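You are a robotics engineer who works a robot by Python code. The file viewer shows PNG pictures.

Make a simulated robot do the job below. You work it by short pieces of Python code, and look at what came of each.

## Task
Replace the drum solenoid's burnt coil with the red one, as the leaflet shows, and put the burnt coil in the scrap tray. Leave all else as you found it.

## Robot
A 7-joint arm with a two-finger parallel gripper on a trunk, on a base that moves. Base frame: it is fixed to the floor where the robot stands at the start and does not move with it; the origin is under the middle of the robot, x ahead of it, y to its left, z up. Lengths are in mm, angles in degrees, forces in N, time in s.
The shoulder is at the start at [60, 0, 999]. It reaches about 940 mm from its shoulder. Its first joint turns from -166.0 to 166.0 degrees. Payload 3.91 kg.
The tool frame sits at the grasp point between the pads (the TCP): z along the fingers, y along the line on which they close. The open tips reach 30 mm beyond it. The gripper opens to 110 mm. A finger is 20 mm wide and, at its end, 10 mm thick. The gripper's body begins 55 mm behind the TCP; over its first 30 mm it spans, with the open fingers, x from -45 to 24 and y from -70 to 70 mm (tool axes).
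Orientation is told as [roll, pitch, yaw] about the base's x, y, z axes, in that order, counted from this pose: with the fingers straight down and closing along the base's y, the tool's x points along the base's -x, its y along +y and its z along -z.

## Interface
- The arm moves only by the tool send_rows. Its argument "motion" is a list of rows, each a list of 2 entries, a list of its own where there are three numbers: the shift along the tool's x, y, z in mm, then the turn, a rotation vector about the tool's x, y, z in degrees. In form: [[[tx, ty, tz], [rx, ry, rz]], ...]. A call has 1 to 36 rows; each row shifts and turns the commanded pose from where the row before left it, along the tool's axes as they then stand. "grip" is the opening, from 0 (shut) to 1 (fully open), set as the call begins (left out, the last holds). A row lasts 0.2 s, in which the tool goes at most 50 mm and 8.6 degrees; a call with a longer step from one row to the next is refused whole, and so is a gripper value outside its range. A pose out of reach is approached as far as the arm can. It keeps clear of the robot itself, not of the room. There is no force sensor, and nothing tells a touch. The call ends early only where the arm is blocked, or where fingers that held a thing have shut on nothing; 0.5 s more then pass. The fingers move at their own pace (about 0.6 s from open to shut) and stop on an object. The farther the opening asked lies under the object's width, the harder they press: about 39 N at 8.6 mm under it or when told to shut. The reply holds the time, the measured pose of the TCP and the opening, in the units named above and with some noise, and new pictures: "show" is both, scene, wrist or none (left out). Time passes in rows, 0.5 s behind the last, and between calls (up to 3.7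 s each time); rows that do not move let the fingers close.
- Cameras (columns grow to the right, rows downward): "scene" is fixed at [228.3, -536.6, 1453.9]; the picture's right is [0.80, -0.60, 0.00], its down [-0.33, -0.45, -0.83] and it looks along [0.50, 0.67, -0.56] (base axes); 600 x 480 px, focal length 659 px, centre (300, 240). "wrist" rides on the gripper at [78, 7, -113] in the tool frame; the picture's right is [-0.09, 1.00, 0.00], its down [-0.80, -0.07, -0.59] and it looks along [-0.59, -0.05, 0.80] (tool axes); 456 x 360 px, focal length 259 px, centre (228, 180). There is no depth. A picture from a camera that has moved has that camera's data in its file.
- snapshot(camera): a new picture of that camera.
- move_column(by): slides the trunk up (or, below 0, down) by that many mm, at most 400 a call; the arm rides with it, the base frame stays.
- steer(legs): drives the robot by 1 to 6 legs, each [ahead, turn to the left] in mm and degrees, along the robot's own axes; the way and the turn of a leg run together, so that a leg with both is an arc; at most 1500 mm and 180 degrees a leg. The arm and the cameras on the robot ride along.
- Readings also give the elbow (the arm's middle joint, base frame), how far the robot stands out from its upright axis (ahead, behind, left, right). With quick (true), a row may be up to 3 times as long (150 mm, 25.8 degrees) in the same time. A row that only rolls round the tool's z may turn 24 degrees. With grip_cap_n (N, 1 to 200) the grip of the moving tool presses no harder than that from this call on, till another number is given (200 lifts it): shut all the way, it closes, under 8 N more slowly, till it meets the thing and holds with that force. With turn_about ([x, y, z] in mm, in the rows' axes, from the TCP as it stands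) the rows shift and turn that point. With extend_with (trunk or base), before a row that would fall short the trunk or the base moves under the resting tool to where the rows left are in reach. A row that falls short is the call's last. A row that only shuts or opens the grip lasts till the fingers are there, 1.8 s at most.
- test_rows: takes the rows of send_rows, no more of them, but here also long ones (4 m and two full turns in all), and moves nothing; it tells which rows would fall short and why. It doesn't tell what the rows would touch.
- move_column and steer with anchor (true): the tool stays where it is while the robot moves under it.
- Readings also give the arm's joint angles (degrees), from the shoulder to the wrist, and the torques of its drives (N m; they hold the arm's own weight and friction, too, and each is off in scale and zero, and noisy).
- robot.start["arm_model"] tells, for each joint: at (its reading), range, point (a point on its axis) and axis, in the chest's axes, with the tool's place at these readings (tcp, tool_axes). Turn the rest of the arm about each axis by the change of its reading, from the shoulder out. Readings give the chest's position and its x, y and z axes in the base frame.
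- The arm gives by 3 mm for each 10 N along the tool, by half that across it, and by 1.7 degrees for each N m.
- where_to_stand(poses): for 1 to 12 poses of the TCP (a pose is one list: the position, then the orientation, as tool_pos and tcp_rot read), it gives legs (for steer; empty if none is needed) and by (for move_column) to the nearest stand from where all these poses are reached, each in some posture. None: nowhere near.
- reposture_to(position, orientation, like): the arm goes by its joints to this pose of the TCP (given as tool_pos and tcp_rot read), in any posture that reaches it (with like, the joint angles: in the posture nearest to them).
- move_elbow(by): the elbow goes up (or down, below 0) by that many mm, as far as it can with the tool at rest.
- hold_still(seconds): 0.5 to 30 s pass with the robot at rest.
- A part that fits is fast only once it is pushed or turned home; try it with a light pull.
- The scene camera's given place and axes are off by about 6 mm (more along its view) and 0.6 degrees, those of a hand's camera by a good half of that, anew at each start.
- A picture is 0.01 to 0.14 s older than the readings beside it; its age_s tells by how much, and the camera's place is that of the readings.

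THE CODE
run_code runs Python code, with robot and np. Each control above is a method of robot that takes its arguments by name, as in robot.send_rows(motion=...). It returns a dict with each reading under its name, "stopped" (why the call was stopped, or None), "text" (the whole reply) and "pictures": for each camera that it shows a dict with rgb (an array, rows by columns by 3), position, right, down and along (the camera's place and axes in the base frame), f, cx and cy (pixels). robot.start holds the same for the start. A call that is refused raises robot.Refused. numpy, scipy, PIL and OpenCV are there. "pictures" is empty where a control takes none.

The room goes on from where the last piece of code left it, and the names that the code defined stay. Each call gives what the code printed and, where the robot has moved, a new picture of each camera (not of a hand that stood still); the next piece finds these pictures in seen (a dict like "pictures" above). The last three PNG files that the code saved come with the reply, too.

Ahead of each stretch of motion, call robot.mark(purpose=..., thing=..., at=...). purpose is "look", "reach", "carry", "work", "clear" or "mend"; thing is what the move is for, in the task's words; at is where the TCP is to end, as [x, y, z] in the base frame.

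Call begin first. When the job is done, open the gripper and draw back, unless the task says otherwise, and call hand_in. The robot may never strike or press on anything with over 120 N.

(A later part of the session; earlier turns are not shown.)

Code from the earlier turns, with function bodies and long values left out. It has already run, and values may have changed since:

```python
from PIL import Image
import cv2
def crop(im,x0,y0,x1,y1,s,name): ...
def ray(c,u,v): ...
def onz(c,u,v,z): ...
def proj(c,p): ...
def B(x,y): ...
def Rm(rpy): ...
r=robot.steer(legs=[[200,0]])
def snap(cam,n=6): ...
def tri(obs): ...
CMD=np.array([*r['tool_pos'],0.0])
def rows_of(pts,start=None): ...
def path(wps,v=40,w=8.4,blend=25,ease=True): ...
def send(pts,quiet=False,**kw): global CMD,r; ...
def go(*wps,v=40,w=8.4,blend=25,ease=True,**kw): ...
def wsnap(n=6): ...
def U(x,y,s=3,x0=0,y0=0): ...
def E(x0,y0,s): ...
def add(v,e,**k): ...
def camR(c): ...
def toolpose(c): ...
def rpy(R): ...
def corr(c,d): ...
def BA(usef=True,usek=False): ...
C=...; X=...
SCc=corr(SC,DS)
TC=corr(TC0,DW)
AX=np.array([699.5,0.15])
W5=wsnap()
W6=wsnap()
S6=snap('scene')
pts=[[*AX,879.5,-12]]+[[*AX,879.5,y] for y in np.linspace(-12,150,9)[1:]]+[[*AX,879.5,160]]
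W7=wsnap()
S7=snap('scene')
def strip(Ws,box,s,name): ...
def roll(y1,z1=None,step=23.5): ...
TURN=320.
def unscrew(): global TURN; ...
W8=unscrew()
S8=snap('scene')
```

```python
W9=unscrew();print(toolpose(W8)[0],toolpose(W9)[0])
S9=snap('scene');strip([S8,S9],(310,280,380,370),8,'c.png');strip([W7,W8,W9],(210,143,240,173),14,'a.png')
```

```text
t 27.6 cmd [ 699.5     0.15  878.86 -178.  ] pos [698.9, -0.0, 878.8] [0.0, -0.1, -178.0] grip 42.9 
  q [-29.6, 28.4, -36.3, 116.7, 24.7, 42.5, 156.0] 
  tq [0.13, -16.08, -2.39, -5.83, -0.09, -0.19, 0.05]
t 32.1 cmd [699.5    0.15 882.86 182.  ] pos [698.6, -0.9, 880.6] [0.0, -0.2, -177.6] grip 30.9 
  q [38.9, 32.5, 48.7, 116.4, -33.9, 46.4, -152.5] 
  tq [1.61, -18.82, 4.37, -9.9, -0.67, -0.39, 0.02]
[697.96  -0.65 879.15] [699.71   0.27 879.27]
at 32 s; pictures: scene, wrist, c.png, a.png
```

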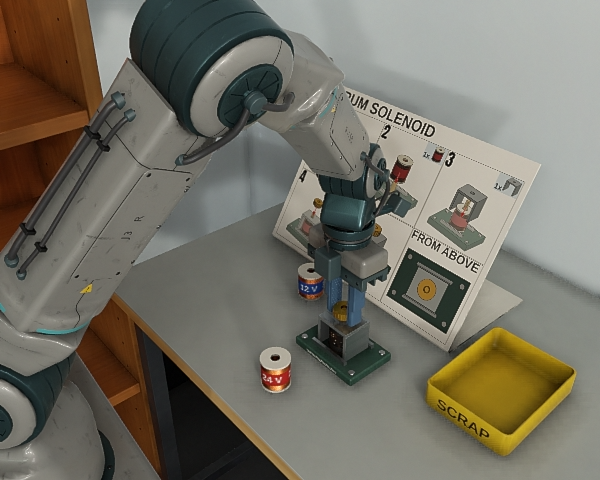

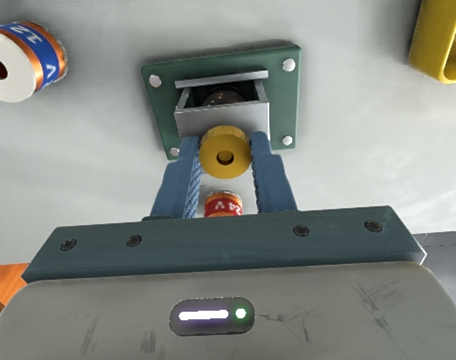

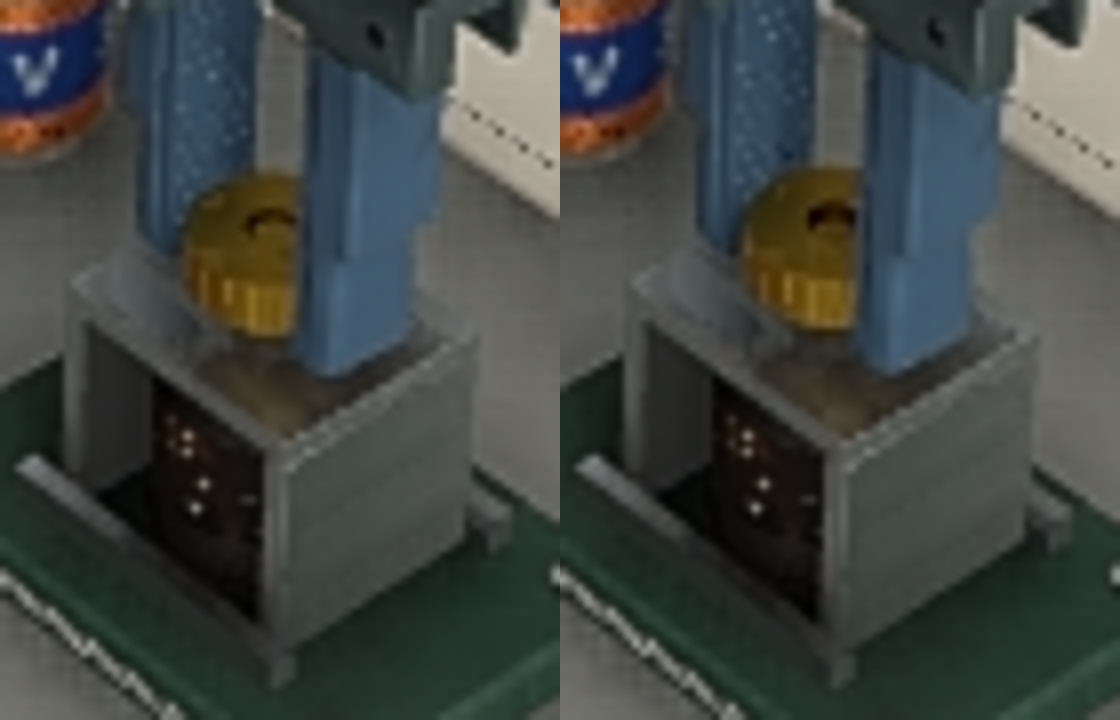

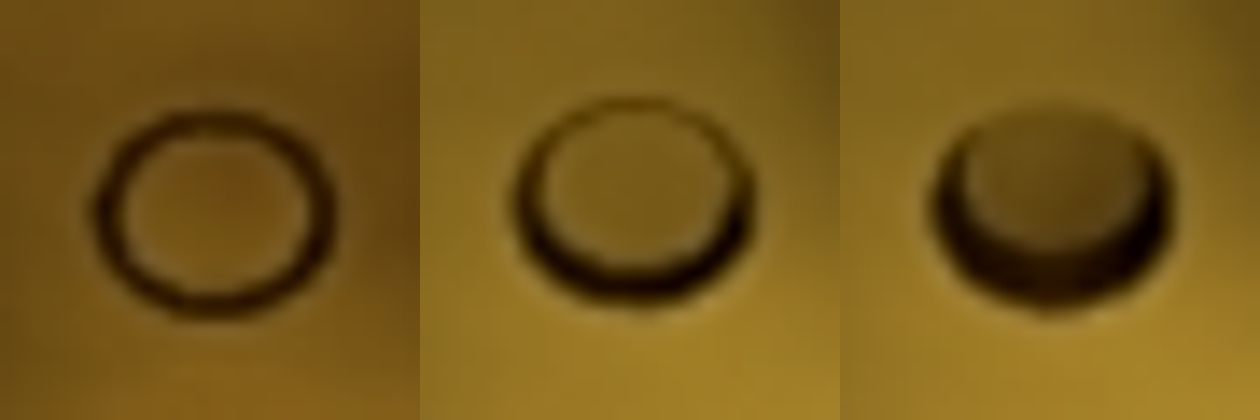

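```python
W10=unscrew();print(toolpose(W10)[0])
S10=snap('scene');strip([S9,S10],(310,280,380,370),8,'c.png');strip([W8,W9,W10],(210,143,240,173),14,'a.png')
```

```text
t 36.3 cmd [ 699.5     0.15  880.11 -178.  ] pos [699.3, -1.2, 878.7] [-0.2, 0.1, -178.2] grip 43.0 
  q [-31.2, 28.8, -38.6, 116.7, 26.4, 43.2, 154.6] 
  tq [-0.19, -15.17, -2.51, -5.99, 0.09, -0.04, 0.01]
t 41.2 cmd [699.5    0.15 884.11 182.  ] pos [699.8, 0.6, 882.4] [0.0, -0.3, -177.7] grip 30.9 
  q [37.6, 31.6, 46.8, 116.5, -32.3, 45.7, -153.6] 
  tq [2.71, -20.89, 3.45, -10.94, -1.02, 0.02, 0.09]
[698.49   2.13 881.3 ]
at 41 s; pictures: scene, wrist, c.png, a.png
```

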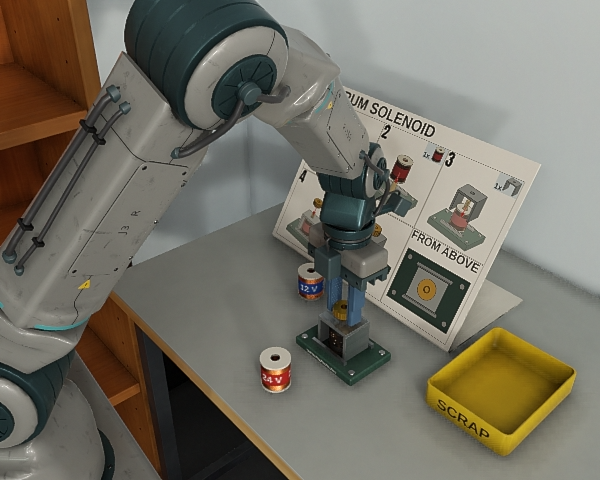

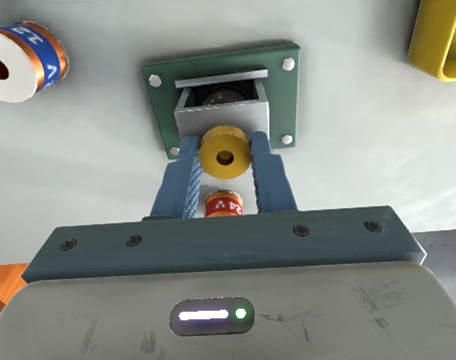

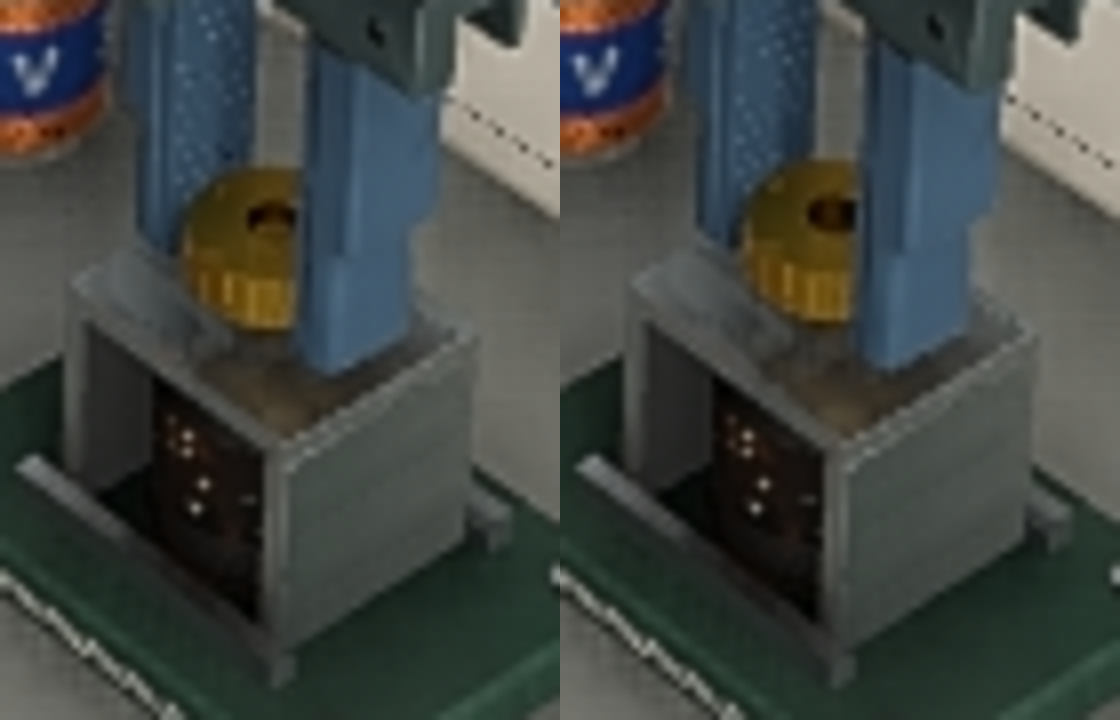

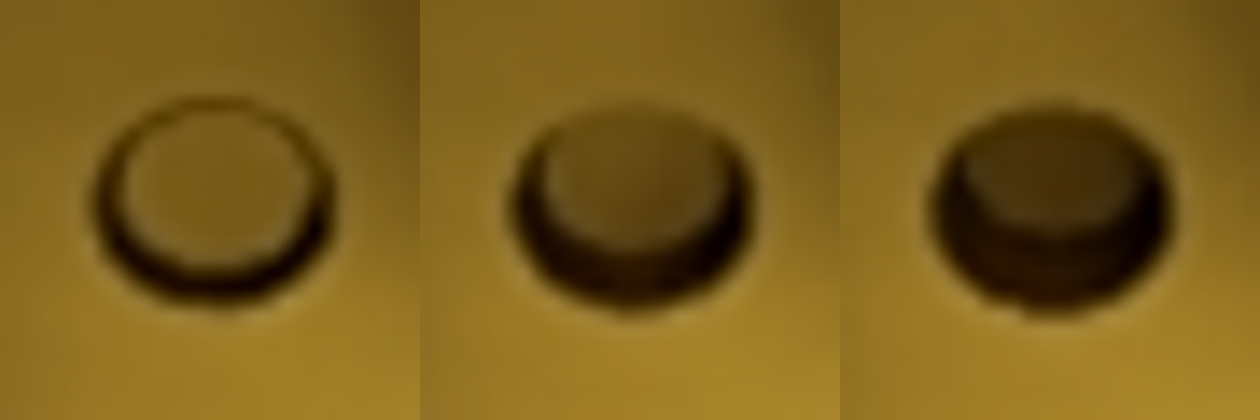

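```python
def unscrew():
    global TURN
    z=875.8+TURN/360*1.5
    robot.mark(purpose='reach',thing='solenoid nut',at=[*AX,z])
    send([CMD]+roll(-178,z),grip=0.39)
    assert not r['stopped']
    send([CMD],grip=0.0,quiet=True)
    robot.mark(purpose='work',thing='solenoid nut',at=[*AX,z+4])
    send(roll(182,z+4));TURN+=360
    return wsnap()
W11=unscrew();print(toolpose(W11)[0],TURN)
S11=snap('scene');strip([S10,S11],(310,280,380,370),8,'c.png');strip([W9,W10,W11],(210,143,240,173),14,'a.png')
```

```text
t 46.0 cmd [ 699.5     0.15  881.63 -178.  ] pos [700.1, 0.2, 882.8] [0.2, -0.1, -177.9] grip 42.7 
  q [-32.3, 29.2, -39.8, 116.4, 26.6, 43.8, 154.2] 
  tq [0.47, -15.34, -2.44, -5.87, 0.09, -0.17, 0.02]
t 50.4 cmd [699.5    0.15 885.63 182.  ] pos [699.2, 1.2, 886.8] [0.3, 0.0, -177.9] grip 30.9 
  q [37.2, 30.8, 46.4, 116.5, -31.6, 45.8, -154.0] 
  tq [0.06, -15.94, 3.38, -6.26, 0.05, -0.11, 0.09]
[699.83   0.75 885.92] 1760.0
at 50 s; pictures: scene, wrist, c.png, a.png
```

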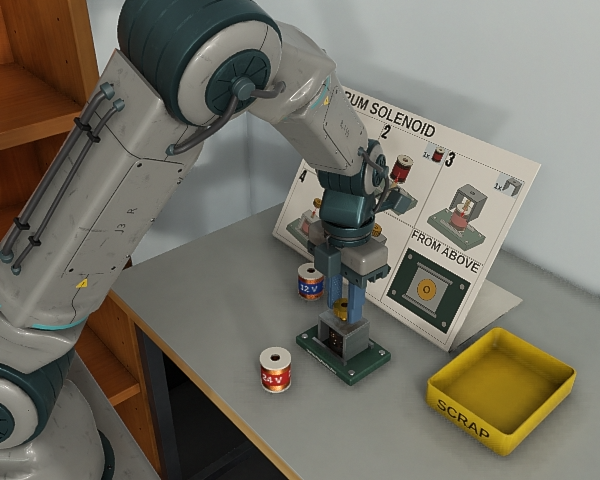

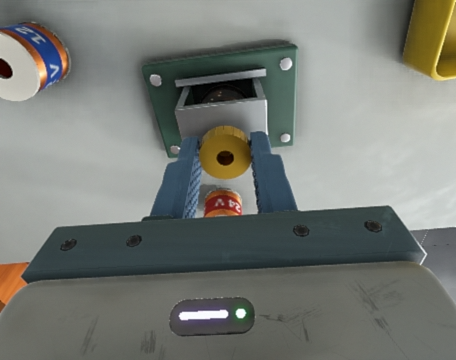

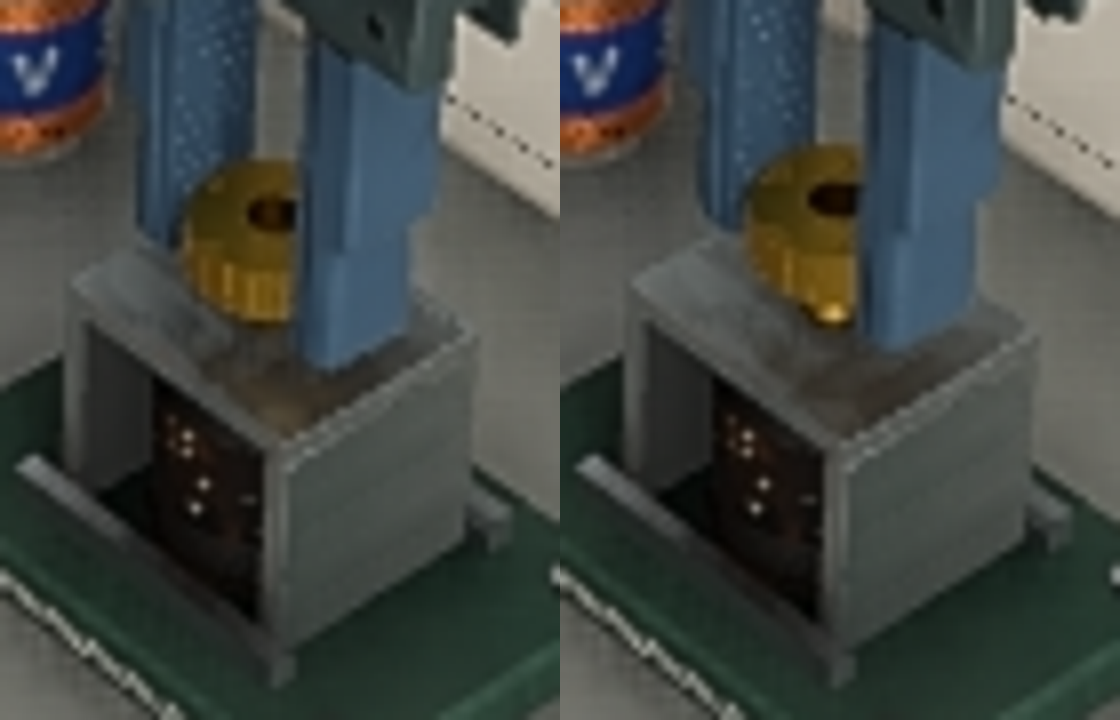

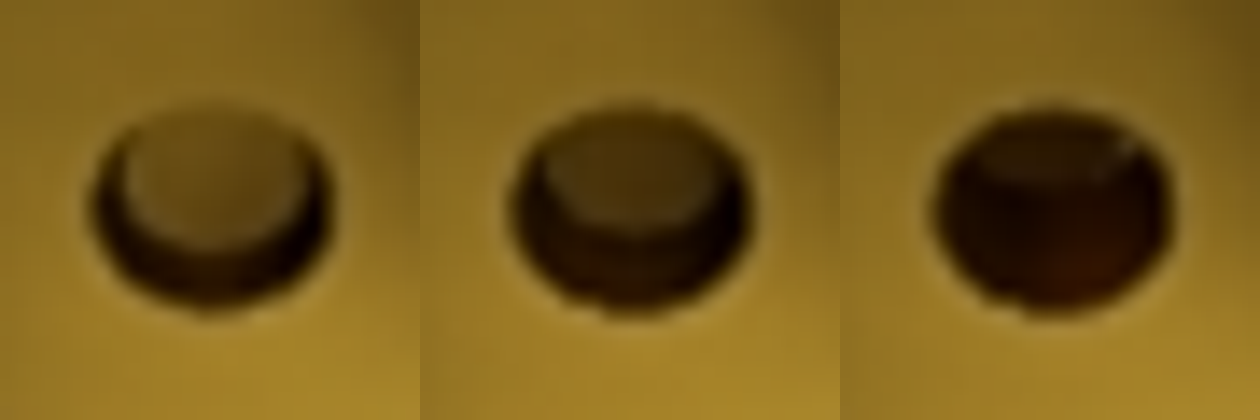

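```python
print('leaflet corner',tri([(C['W2'],690/3,590/3),(C['W3'],1027/3,460/3),(C['S'],448.7,351.5)]))
e=E(245,250,7)
pc,res=tri([(C['W2'],*E(150,0,7)(165,655)),(C['S'],*e(740,905)),(C['W3'],*E(140,0,7)(433,1043)),(C['W4'],*E(140,20,7)(937,908))]);print('plate NR top',pc,res)
for z in (776,778,780,782,784):print(z,(proj(C['S'],[pc[0],pc[1],z])-[245,250])*7)
def circ(c,p,rad,n=72):
    t=np.linspace(0,2*np.pi,n);return proj(c,np.array(p)+np.c_[rad*np.cos(t),rad*np.sin(t),0*t])
def over(c,box,s,curves,name=None):
    x0,y0,x1,y1=[int(a) for a in box]
    im=np.array(Image.fromarray(c['rgb'][y0:y1,x0:x1]).resize(((x1-x0)*s,(y1-y0)*s),Image.BICUBIC))
    for cu in curves:
        for q in np.atleast_2d(cu):cv2.circle(im,tuple(int(round(a)) for a in (q-[x0,y0])*s),1,(0,255,255),-1)
    if name:Image.fromarray(im).save(name)
    return im
RED=X['red'].copy()
ims=[]
for v,s in (('W1',8),('W3',8),('W4',8),('S',8)):
    u=proj(C[v],RED-[0,0,22]).astype(int)
    ims.append(over(C[v],(u[0]-40,u[1]-36,u[0]+40,u[1]+36),s,[circ(C[v],RED,21),circ(C[v],RED,6,24),circ(C[v],[*RED[:2],780],21)]))
Image.fromarray(np.vstack([np.hstack(ims[:2]),np.hstack(ims[2:])])).save('a.png')
```

```text
leaflet corner (array([820.12, -97.19, 783.89]), [array([-0.37,  0.99]), array([-0.24, -0.89]), array([-0.34,  0.2 ])])
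plate NR top [662.94 -59.74 792.85] [array([0.04, 0.3 ]), array([-0.55,  0.06]), array([0.18, 0.27]), array([ 0.06, -0.26])]
776 [732.9  965.95]
778 [733.28 958.83]
780 [733.66 951.69]
782 [734.04 944.54]
784 [734.43 937.37]
at 50 s; pictures: a.png
```

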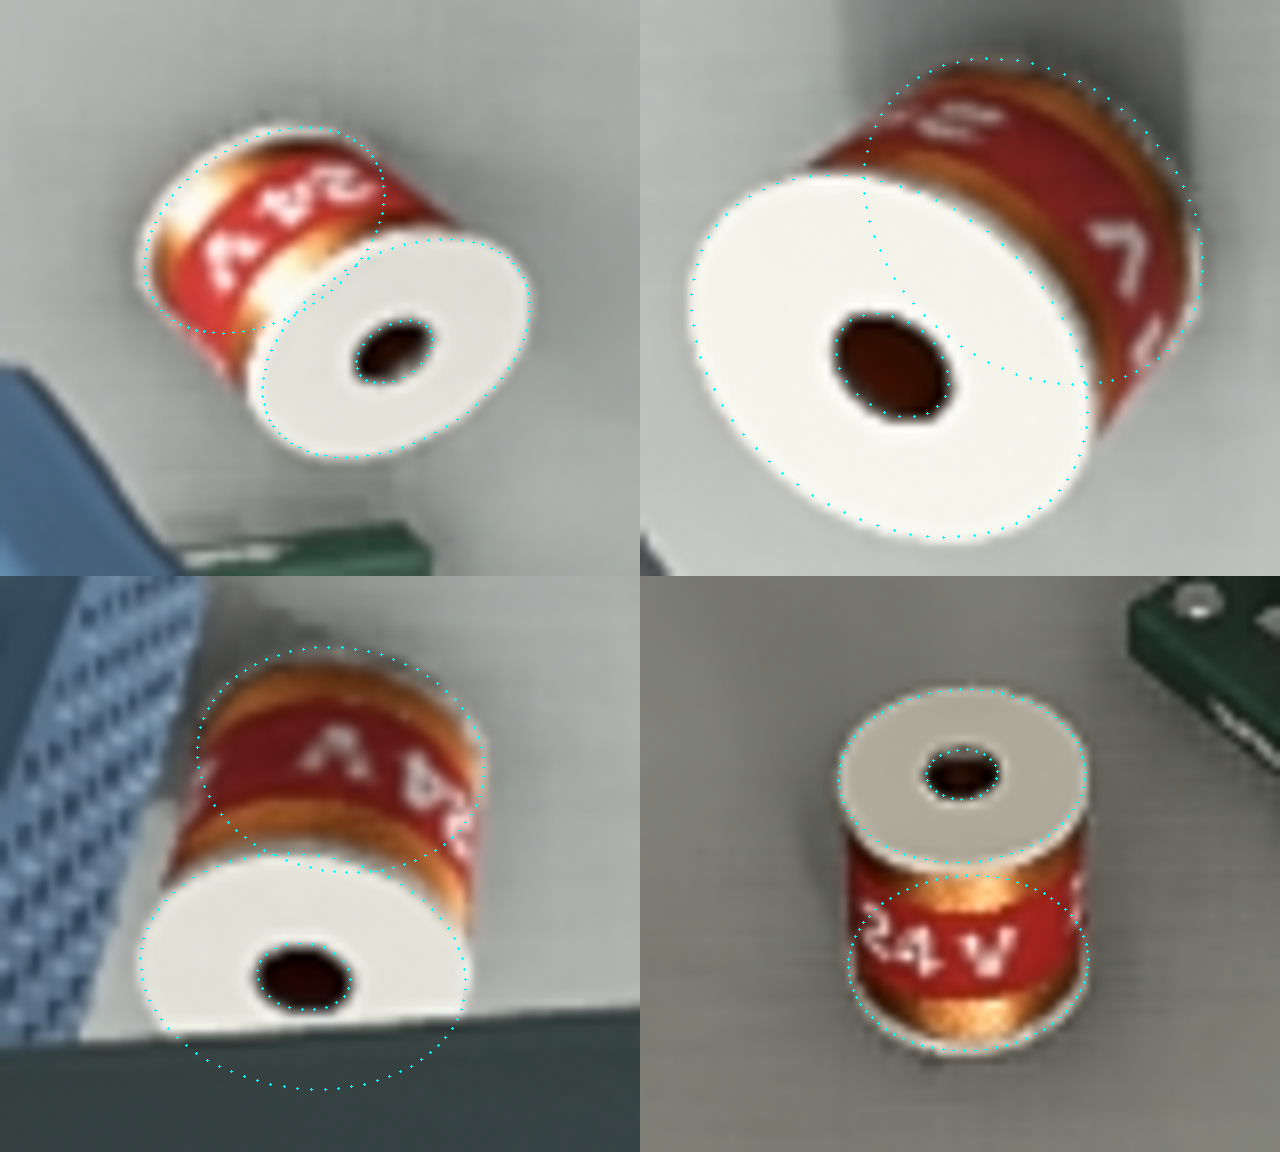

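```python
ZT=780.3;NP=np.array([660.,-118.]);YA=3.8
robot.mark(purpose='carry',thing='solenoid nut',at=[*NP,813.3])
c0=CMD.copy();pts=[[*AX,890,182],[*AX,899,182]];CMD=np.array(pts[-1],float)
pts+=path([[*AX,912,174],[*NP,895,122],[*NP,821,94]],v=35,blend=30,ease=False)+[[*NP,816,94],[*NP,813.3,94]];CMD=c0
send(pts)
W12=wsnap();S12=snap('scene');crop(S12['rgb'],280,270,440,470,5,'c.png');strip([W11,W12],(180,110,270,200),7,'a.png')
```

```text
t 53.8 cmd [ 660.  -118.   813.3   94. ] pos [660.4, -118.0, 813.0] [0.1, -0.1, 94.1] grip 30.9 
  q [33.3, 31.4, 20.0, 122.3, -20.9, 29.6, -91.7] 
  tq [0.08, -16.91, 1.68, -5.3, -0.03, -0.12, 0.01]
at 54 s; pictures: scene, wrist, c.png, a.png
```

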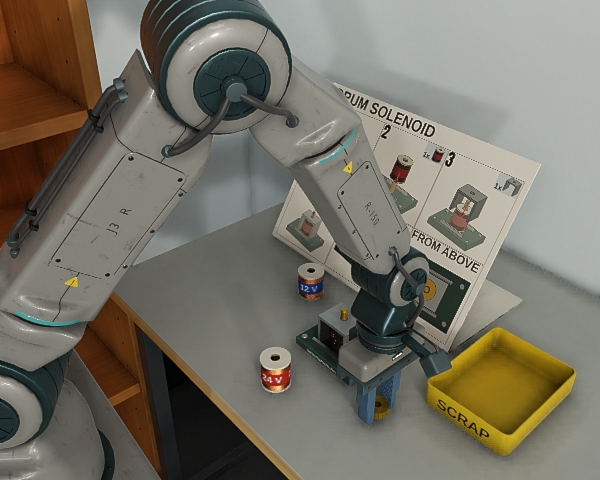

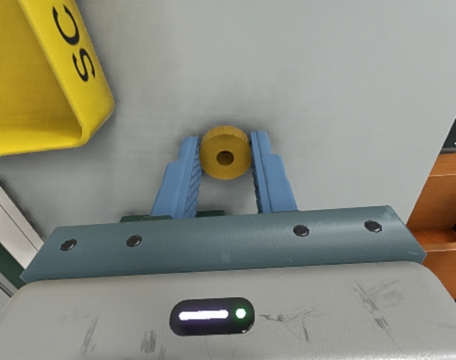

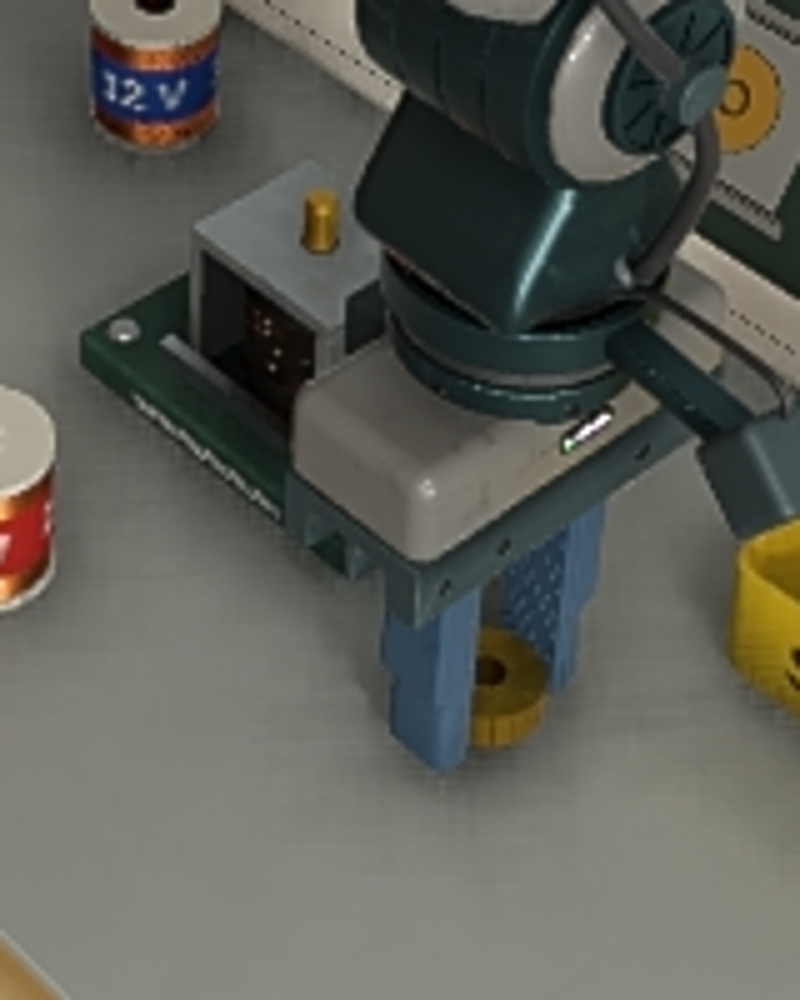

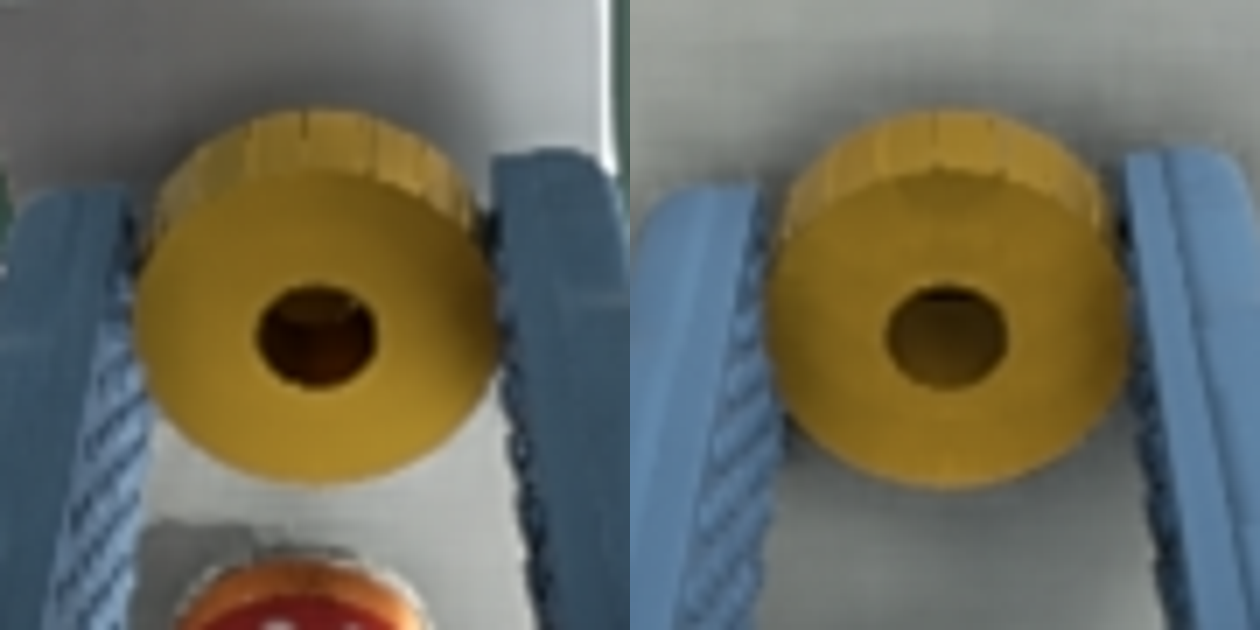

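```python
robot.mark(purpose='reach',thing='solenoid yoke',at=[*AX,846])
send([CMD]+path([[*NP,905,76],[*AX,908,YA],[*AX,846,YA]],v=35,blend=28),grip=0.68)
W13=wsnap();S13=snap('scene');crop(S13['rgb'],280,270,440,470,5,'c.png')
def camat(W,cmd=None):
    cmd=W['cmd'] if cmd is None else cmd
    R=Rm([0,0,cmd[3]]);o=dict(W);o['position']=np.array(cmd[:3])+R@TC['position']
    for k in('right','down','along'):o[k]=R@TC[k]
    return o
c=camat(W13);over(c,(130,40,330,230),6,[circ(c,X['nut'],4,16)]+[circ(c,X[k],1,8) for k in X if k[0] in 'sy'],'a.png');0
```

```text
t 57.5 cmd [699.5    0.15 846.     3.8 ] pos [699.4, -0.8, 846.5] [-0.3, 0.1, 3.7] grip 74.5 
  q [5.3, 27.9, 6.4, 117.6, -5.6, 34.8, 1.2] 
  tq [0.5, -17.5, 0.79, -5.44, 0.05, -0.11, 0.02]
at 58 s; pictures: scene, wrist, c.png, a.png
```

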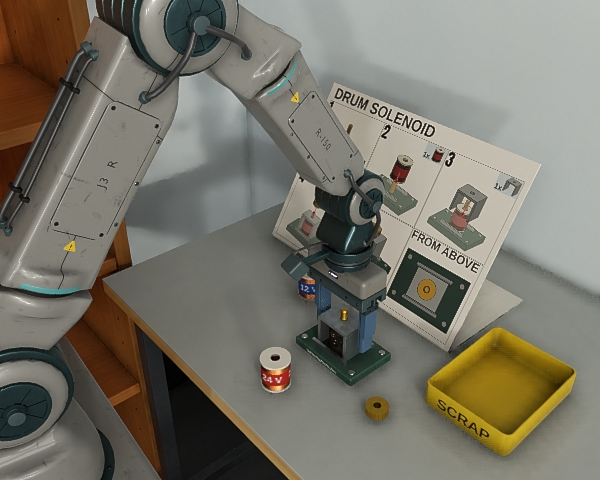

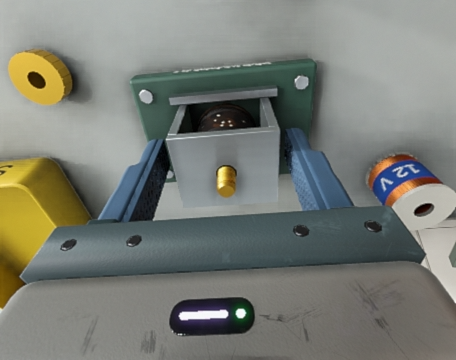

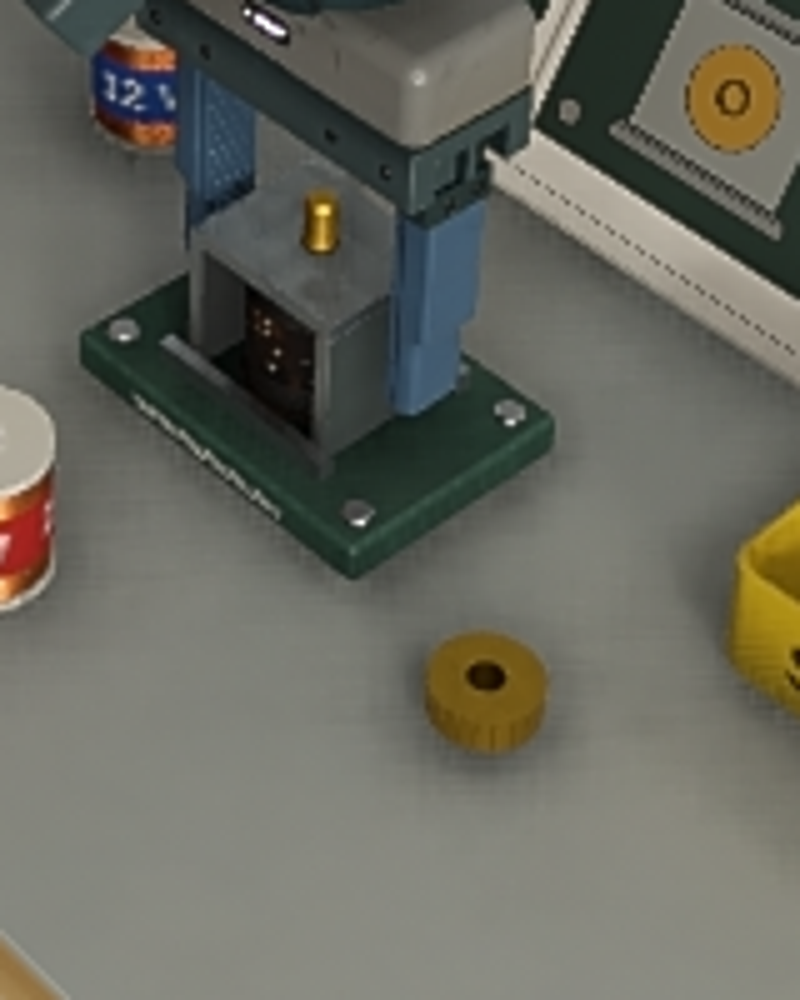

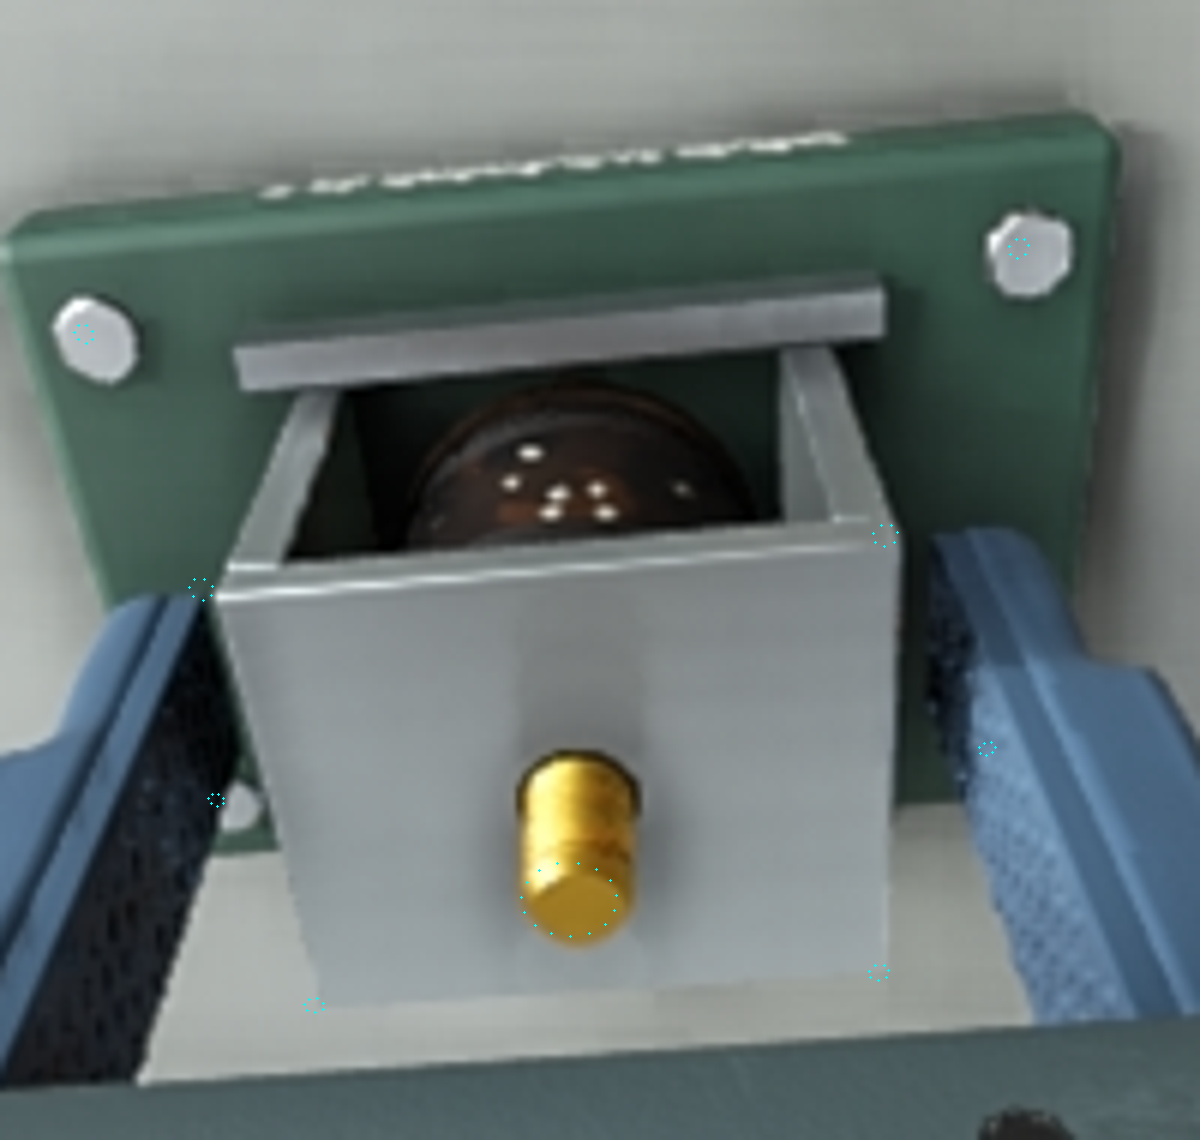

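```python
send([CMD],grip=0.0)
W14=wsnap()
YP=np.array([588.,-122.])
robot.mark(purpose='carry',thing='solenoid yoke',at=[*YP,833.3])
assert 53<r['grip_width']<60
send([[*AX,z,YA] for z in (850,858,870,888,906,920)])
W15=wsnap();S15=snap('scene');crop(S15['rgb'],280,230,420,400,6,'c.png');strip([W14,W15],(140,40,320,220),4,'a.png')
```

```text
t 58.5 cmd [699.5    0.15 846.     3.8 ] pos [699.4, -0.9, 846.1] [-0.3, 0.1, 3.8] grip 57.6 
  q [5.4, 27.9, 6.4, 117.6, -5.6, 34.7, 1.2] 
  tq [-0.17, -16.88, 0.55, -5.71, 0.01, -0.11, 0.1]
t 60.2 cmd [699.5    0.15 920.     3.8 ] pos [699.7, -0.8, 919.0] [-0.3, 0.1, 3.8] grip 57.6 
  q [6.2, 20.0, 7.4, 114.8, -3.8, 45.5, -0.3] 
  tq [0.24, -16.48, 0.65, -7.5, 0.05, 0.0, 0.06]
at 60 s; pictures: scene, wrist, c.png, a.png
```

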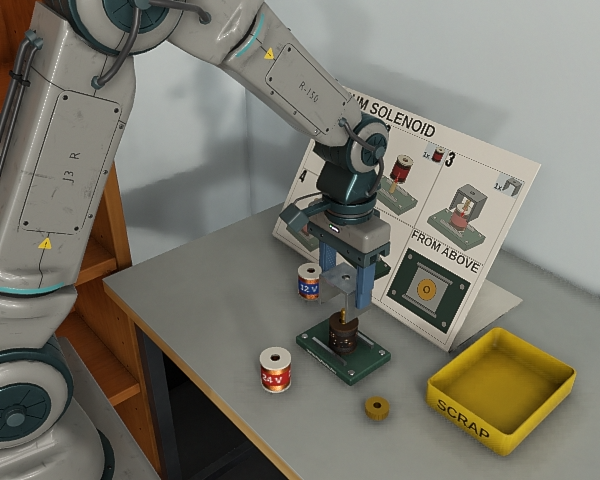

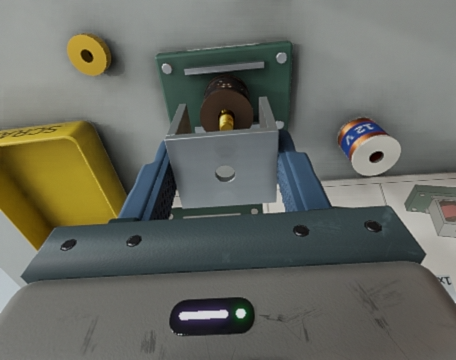

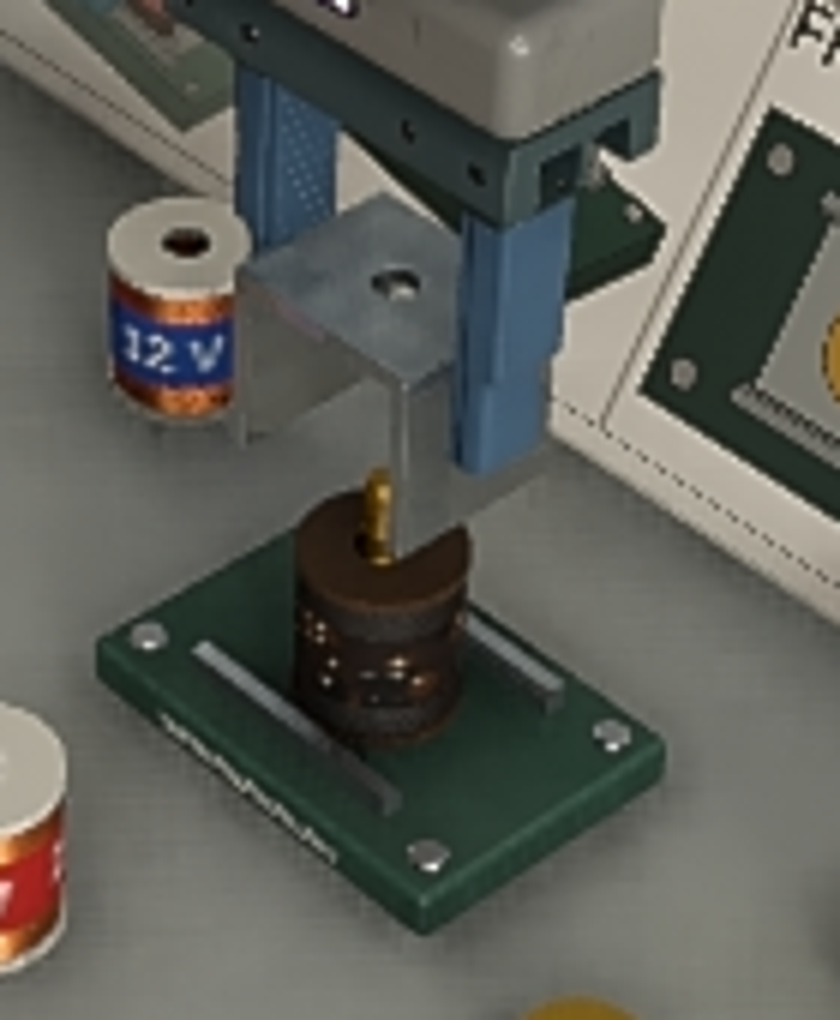

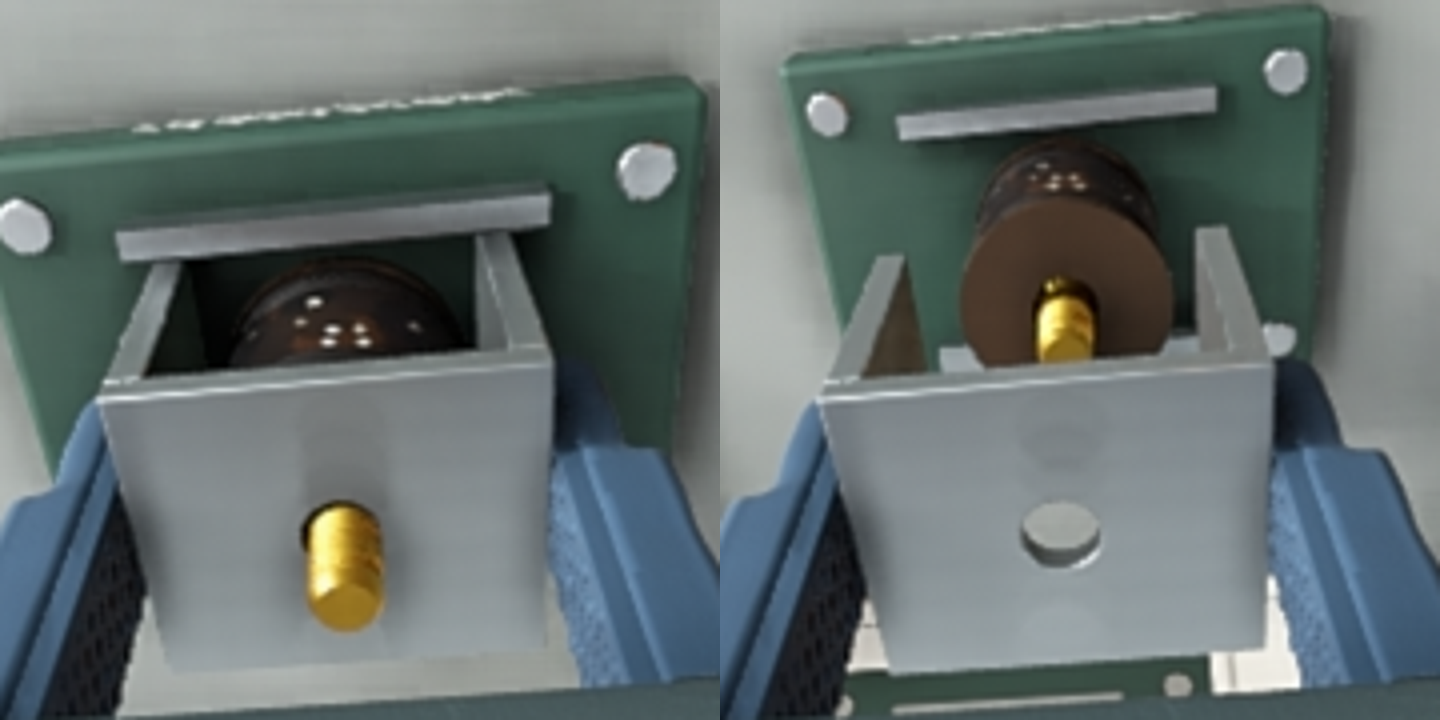

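```python
send(path([[*YP,922,YA],[*YP,843,YA]],v=38,blend=35)+[[*YP,836.5,YA],[*YP,833.5,YA]])
W16=wsnap();S16=snap('scene');crop(S16['rgb'],240,300,440,480,5,'c.png');strip([W15,W16],(140,40,320,220),4,'a.png')
print(tri([(C['W4'],1200/3,381/3),(SCc,856/2,763/2)]),tri([(C['W4'],1139/3,323/3),(SCc,853/2,800/2)]))
for z in (815,):print([onz(SCc,p[0]/2,p[1]/2,z) for p in [(855,762),(1015,872),(1153,742),(995,655)]])
```

```text
t 62.7 cmd [ 588.  -122.   833.5    3.8] pos [587.8, -122.9, 833.3] [-0.3, 0.1, 3.8] grip 57.6 
  q [21.8, 20.9, 1.5, 134.6, -1.7, 24.4, -22.6] 
  tq [-0.03, -14.63, 0.16, -5.0, 0.0, -0.11, 0.08]
(array([ 724.37, -144.06,  820.13]), [array([-0.12,  0.05]), array([ 0.06, -0.01])]) (array([ 726.84, -143.47,  782.97]), [array([ 0.49, -0.22]), array([-0.31,  0.05])])
[array([ 728.47, -139.78,  815.  ]), array([ 739.91, -262.32,  815.  ]), array([ 902.71, -247.42,  815.  ]), array([ 887.9 , -125.72,  815.  ])]
at 63 s; pictures: scene, wrist, c.png, a.png
```

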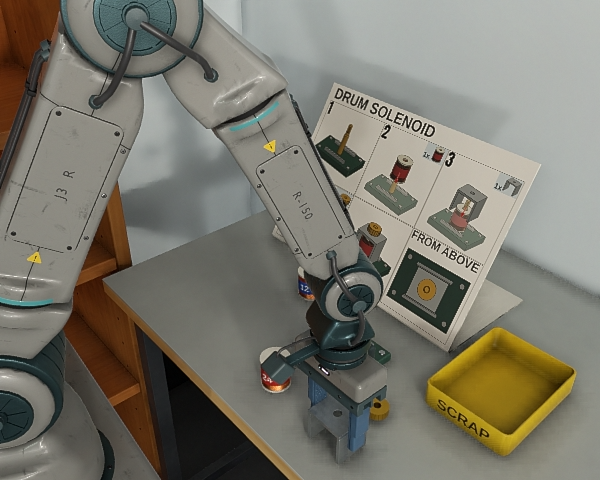

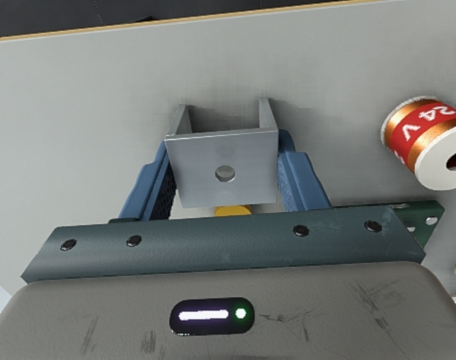

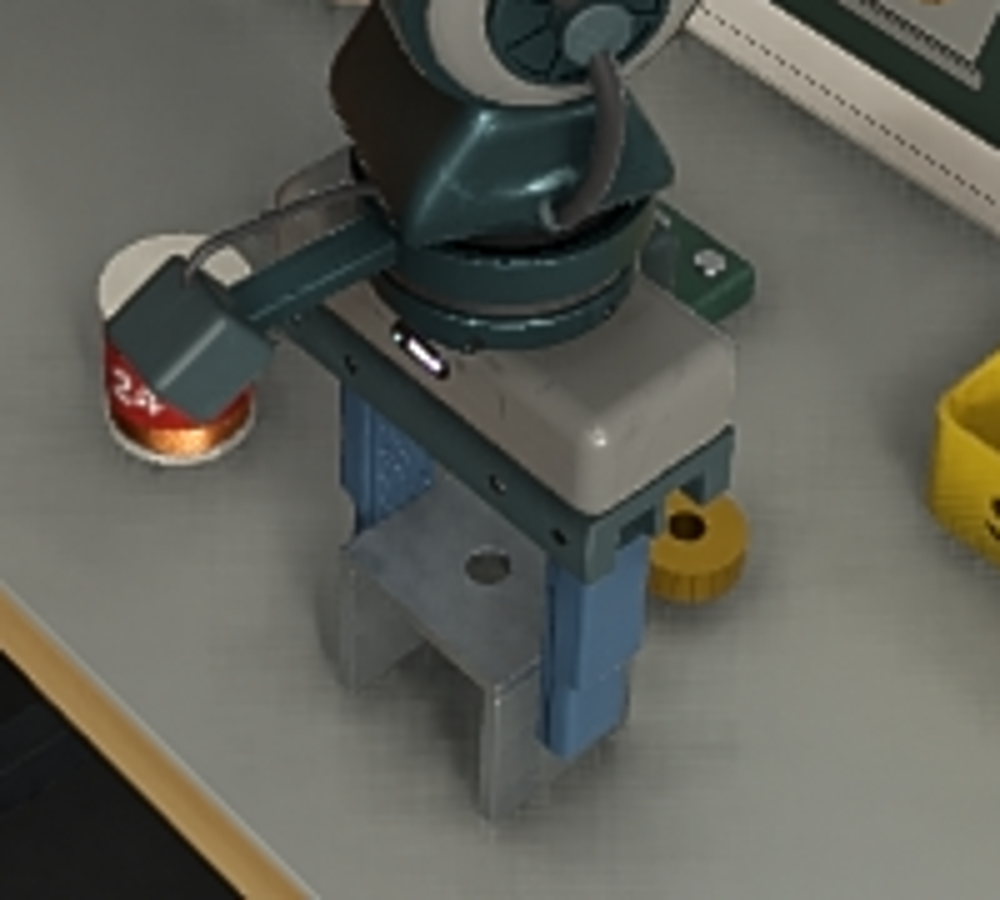

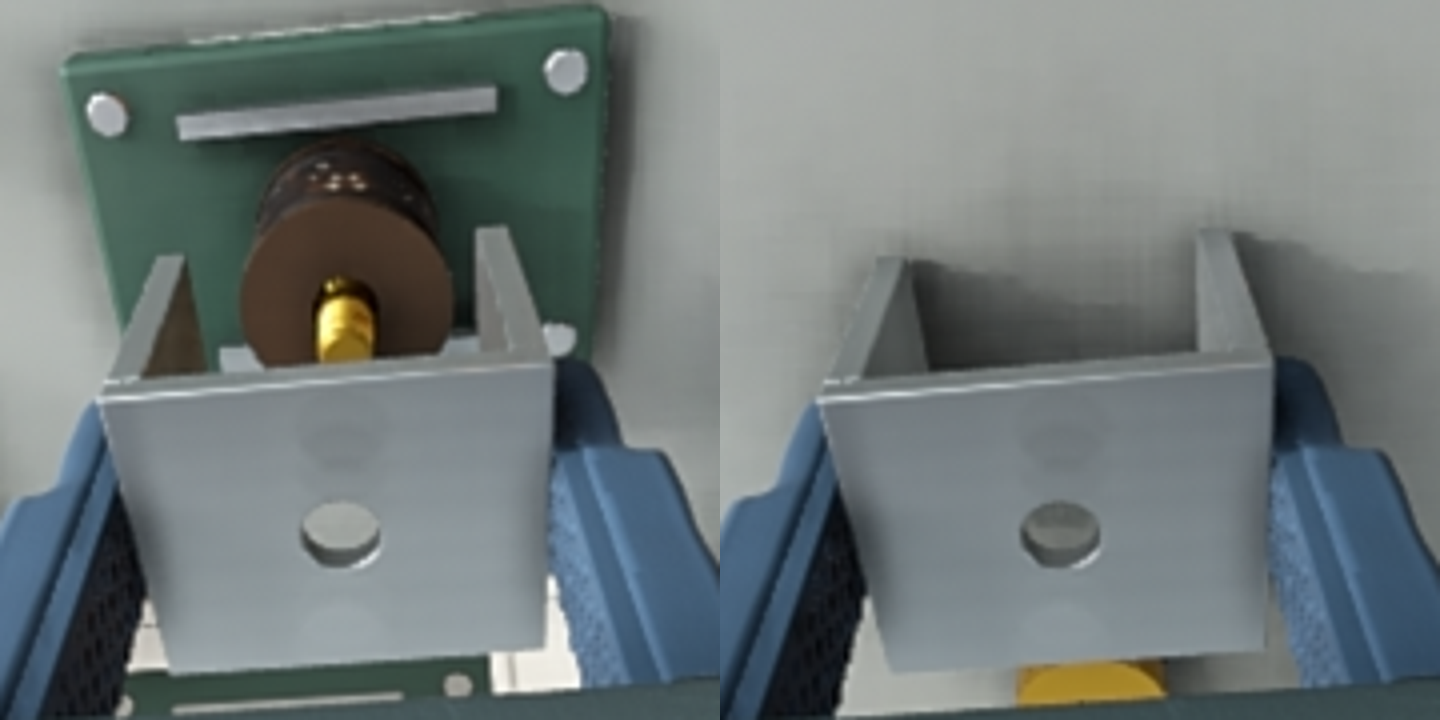

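```python
A2=np.array([699.6,1.0])
robot.mark(purpose='reach',thing='burnt coil',at=[*A2,832])
send([CMD]+path([[*YP,905,YA],[*A2,908,YA],[*A2,832,YA]],v=38,blend=28),grip=0.64)
W17=wsnap();S17=snap('scene');crop(S17['rgb'],240,280,440,480,5,'c.png')
c=camat(W17);over(c,(130,40,330,230),6,[circ(c,X['nut'],4,16),circ(c,[*AX,836.5],21)]+[circ(c,X[k],1,8) for k in X if k[0] in 's'],'a.png');0
TP=np.array([795.,-200.])
print(robot.test_rows(motion=rows_of([[*A2,912,YA],[*TP,912,YA],[*TP,822,YA]]))['text'])
```

```text
t 65.4 cmd [699.6   1.  832.    3.8] pos [699.6, -0.5, 831.3] [-0.3, 0.1, 3.8] grip 70.6 
  q [4.0, 29.7, 5.1, 117.9, -5.0, 32.7, 0.8] 
  tq [0.2, -17.27, 0.26, -5.71, -0.04, -0.13, 0.02]
every row is in reach
at 65 s; pictures: scene, wrist, c.png, a.png
```

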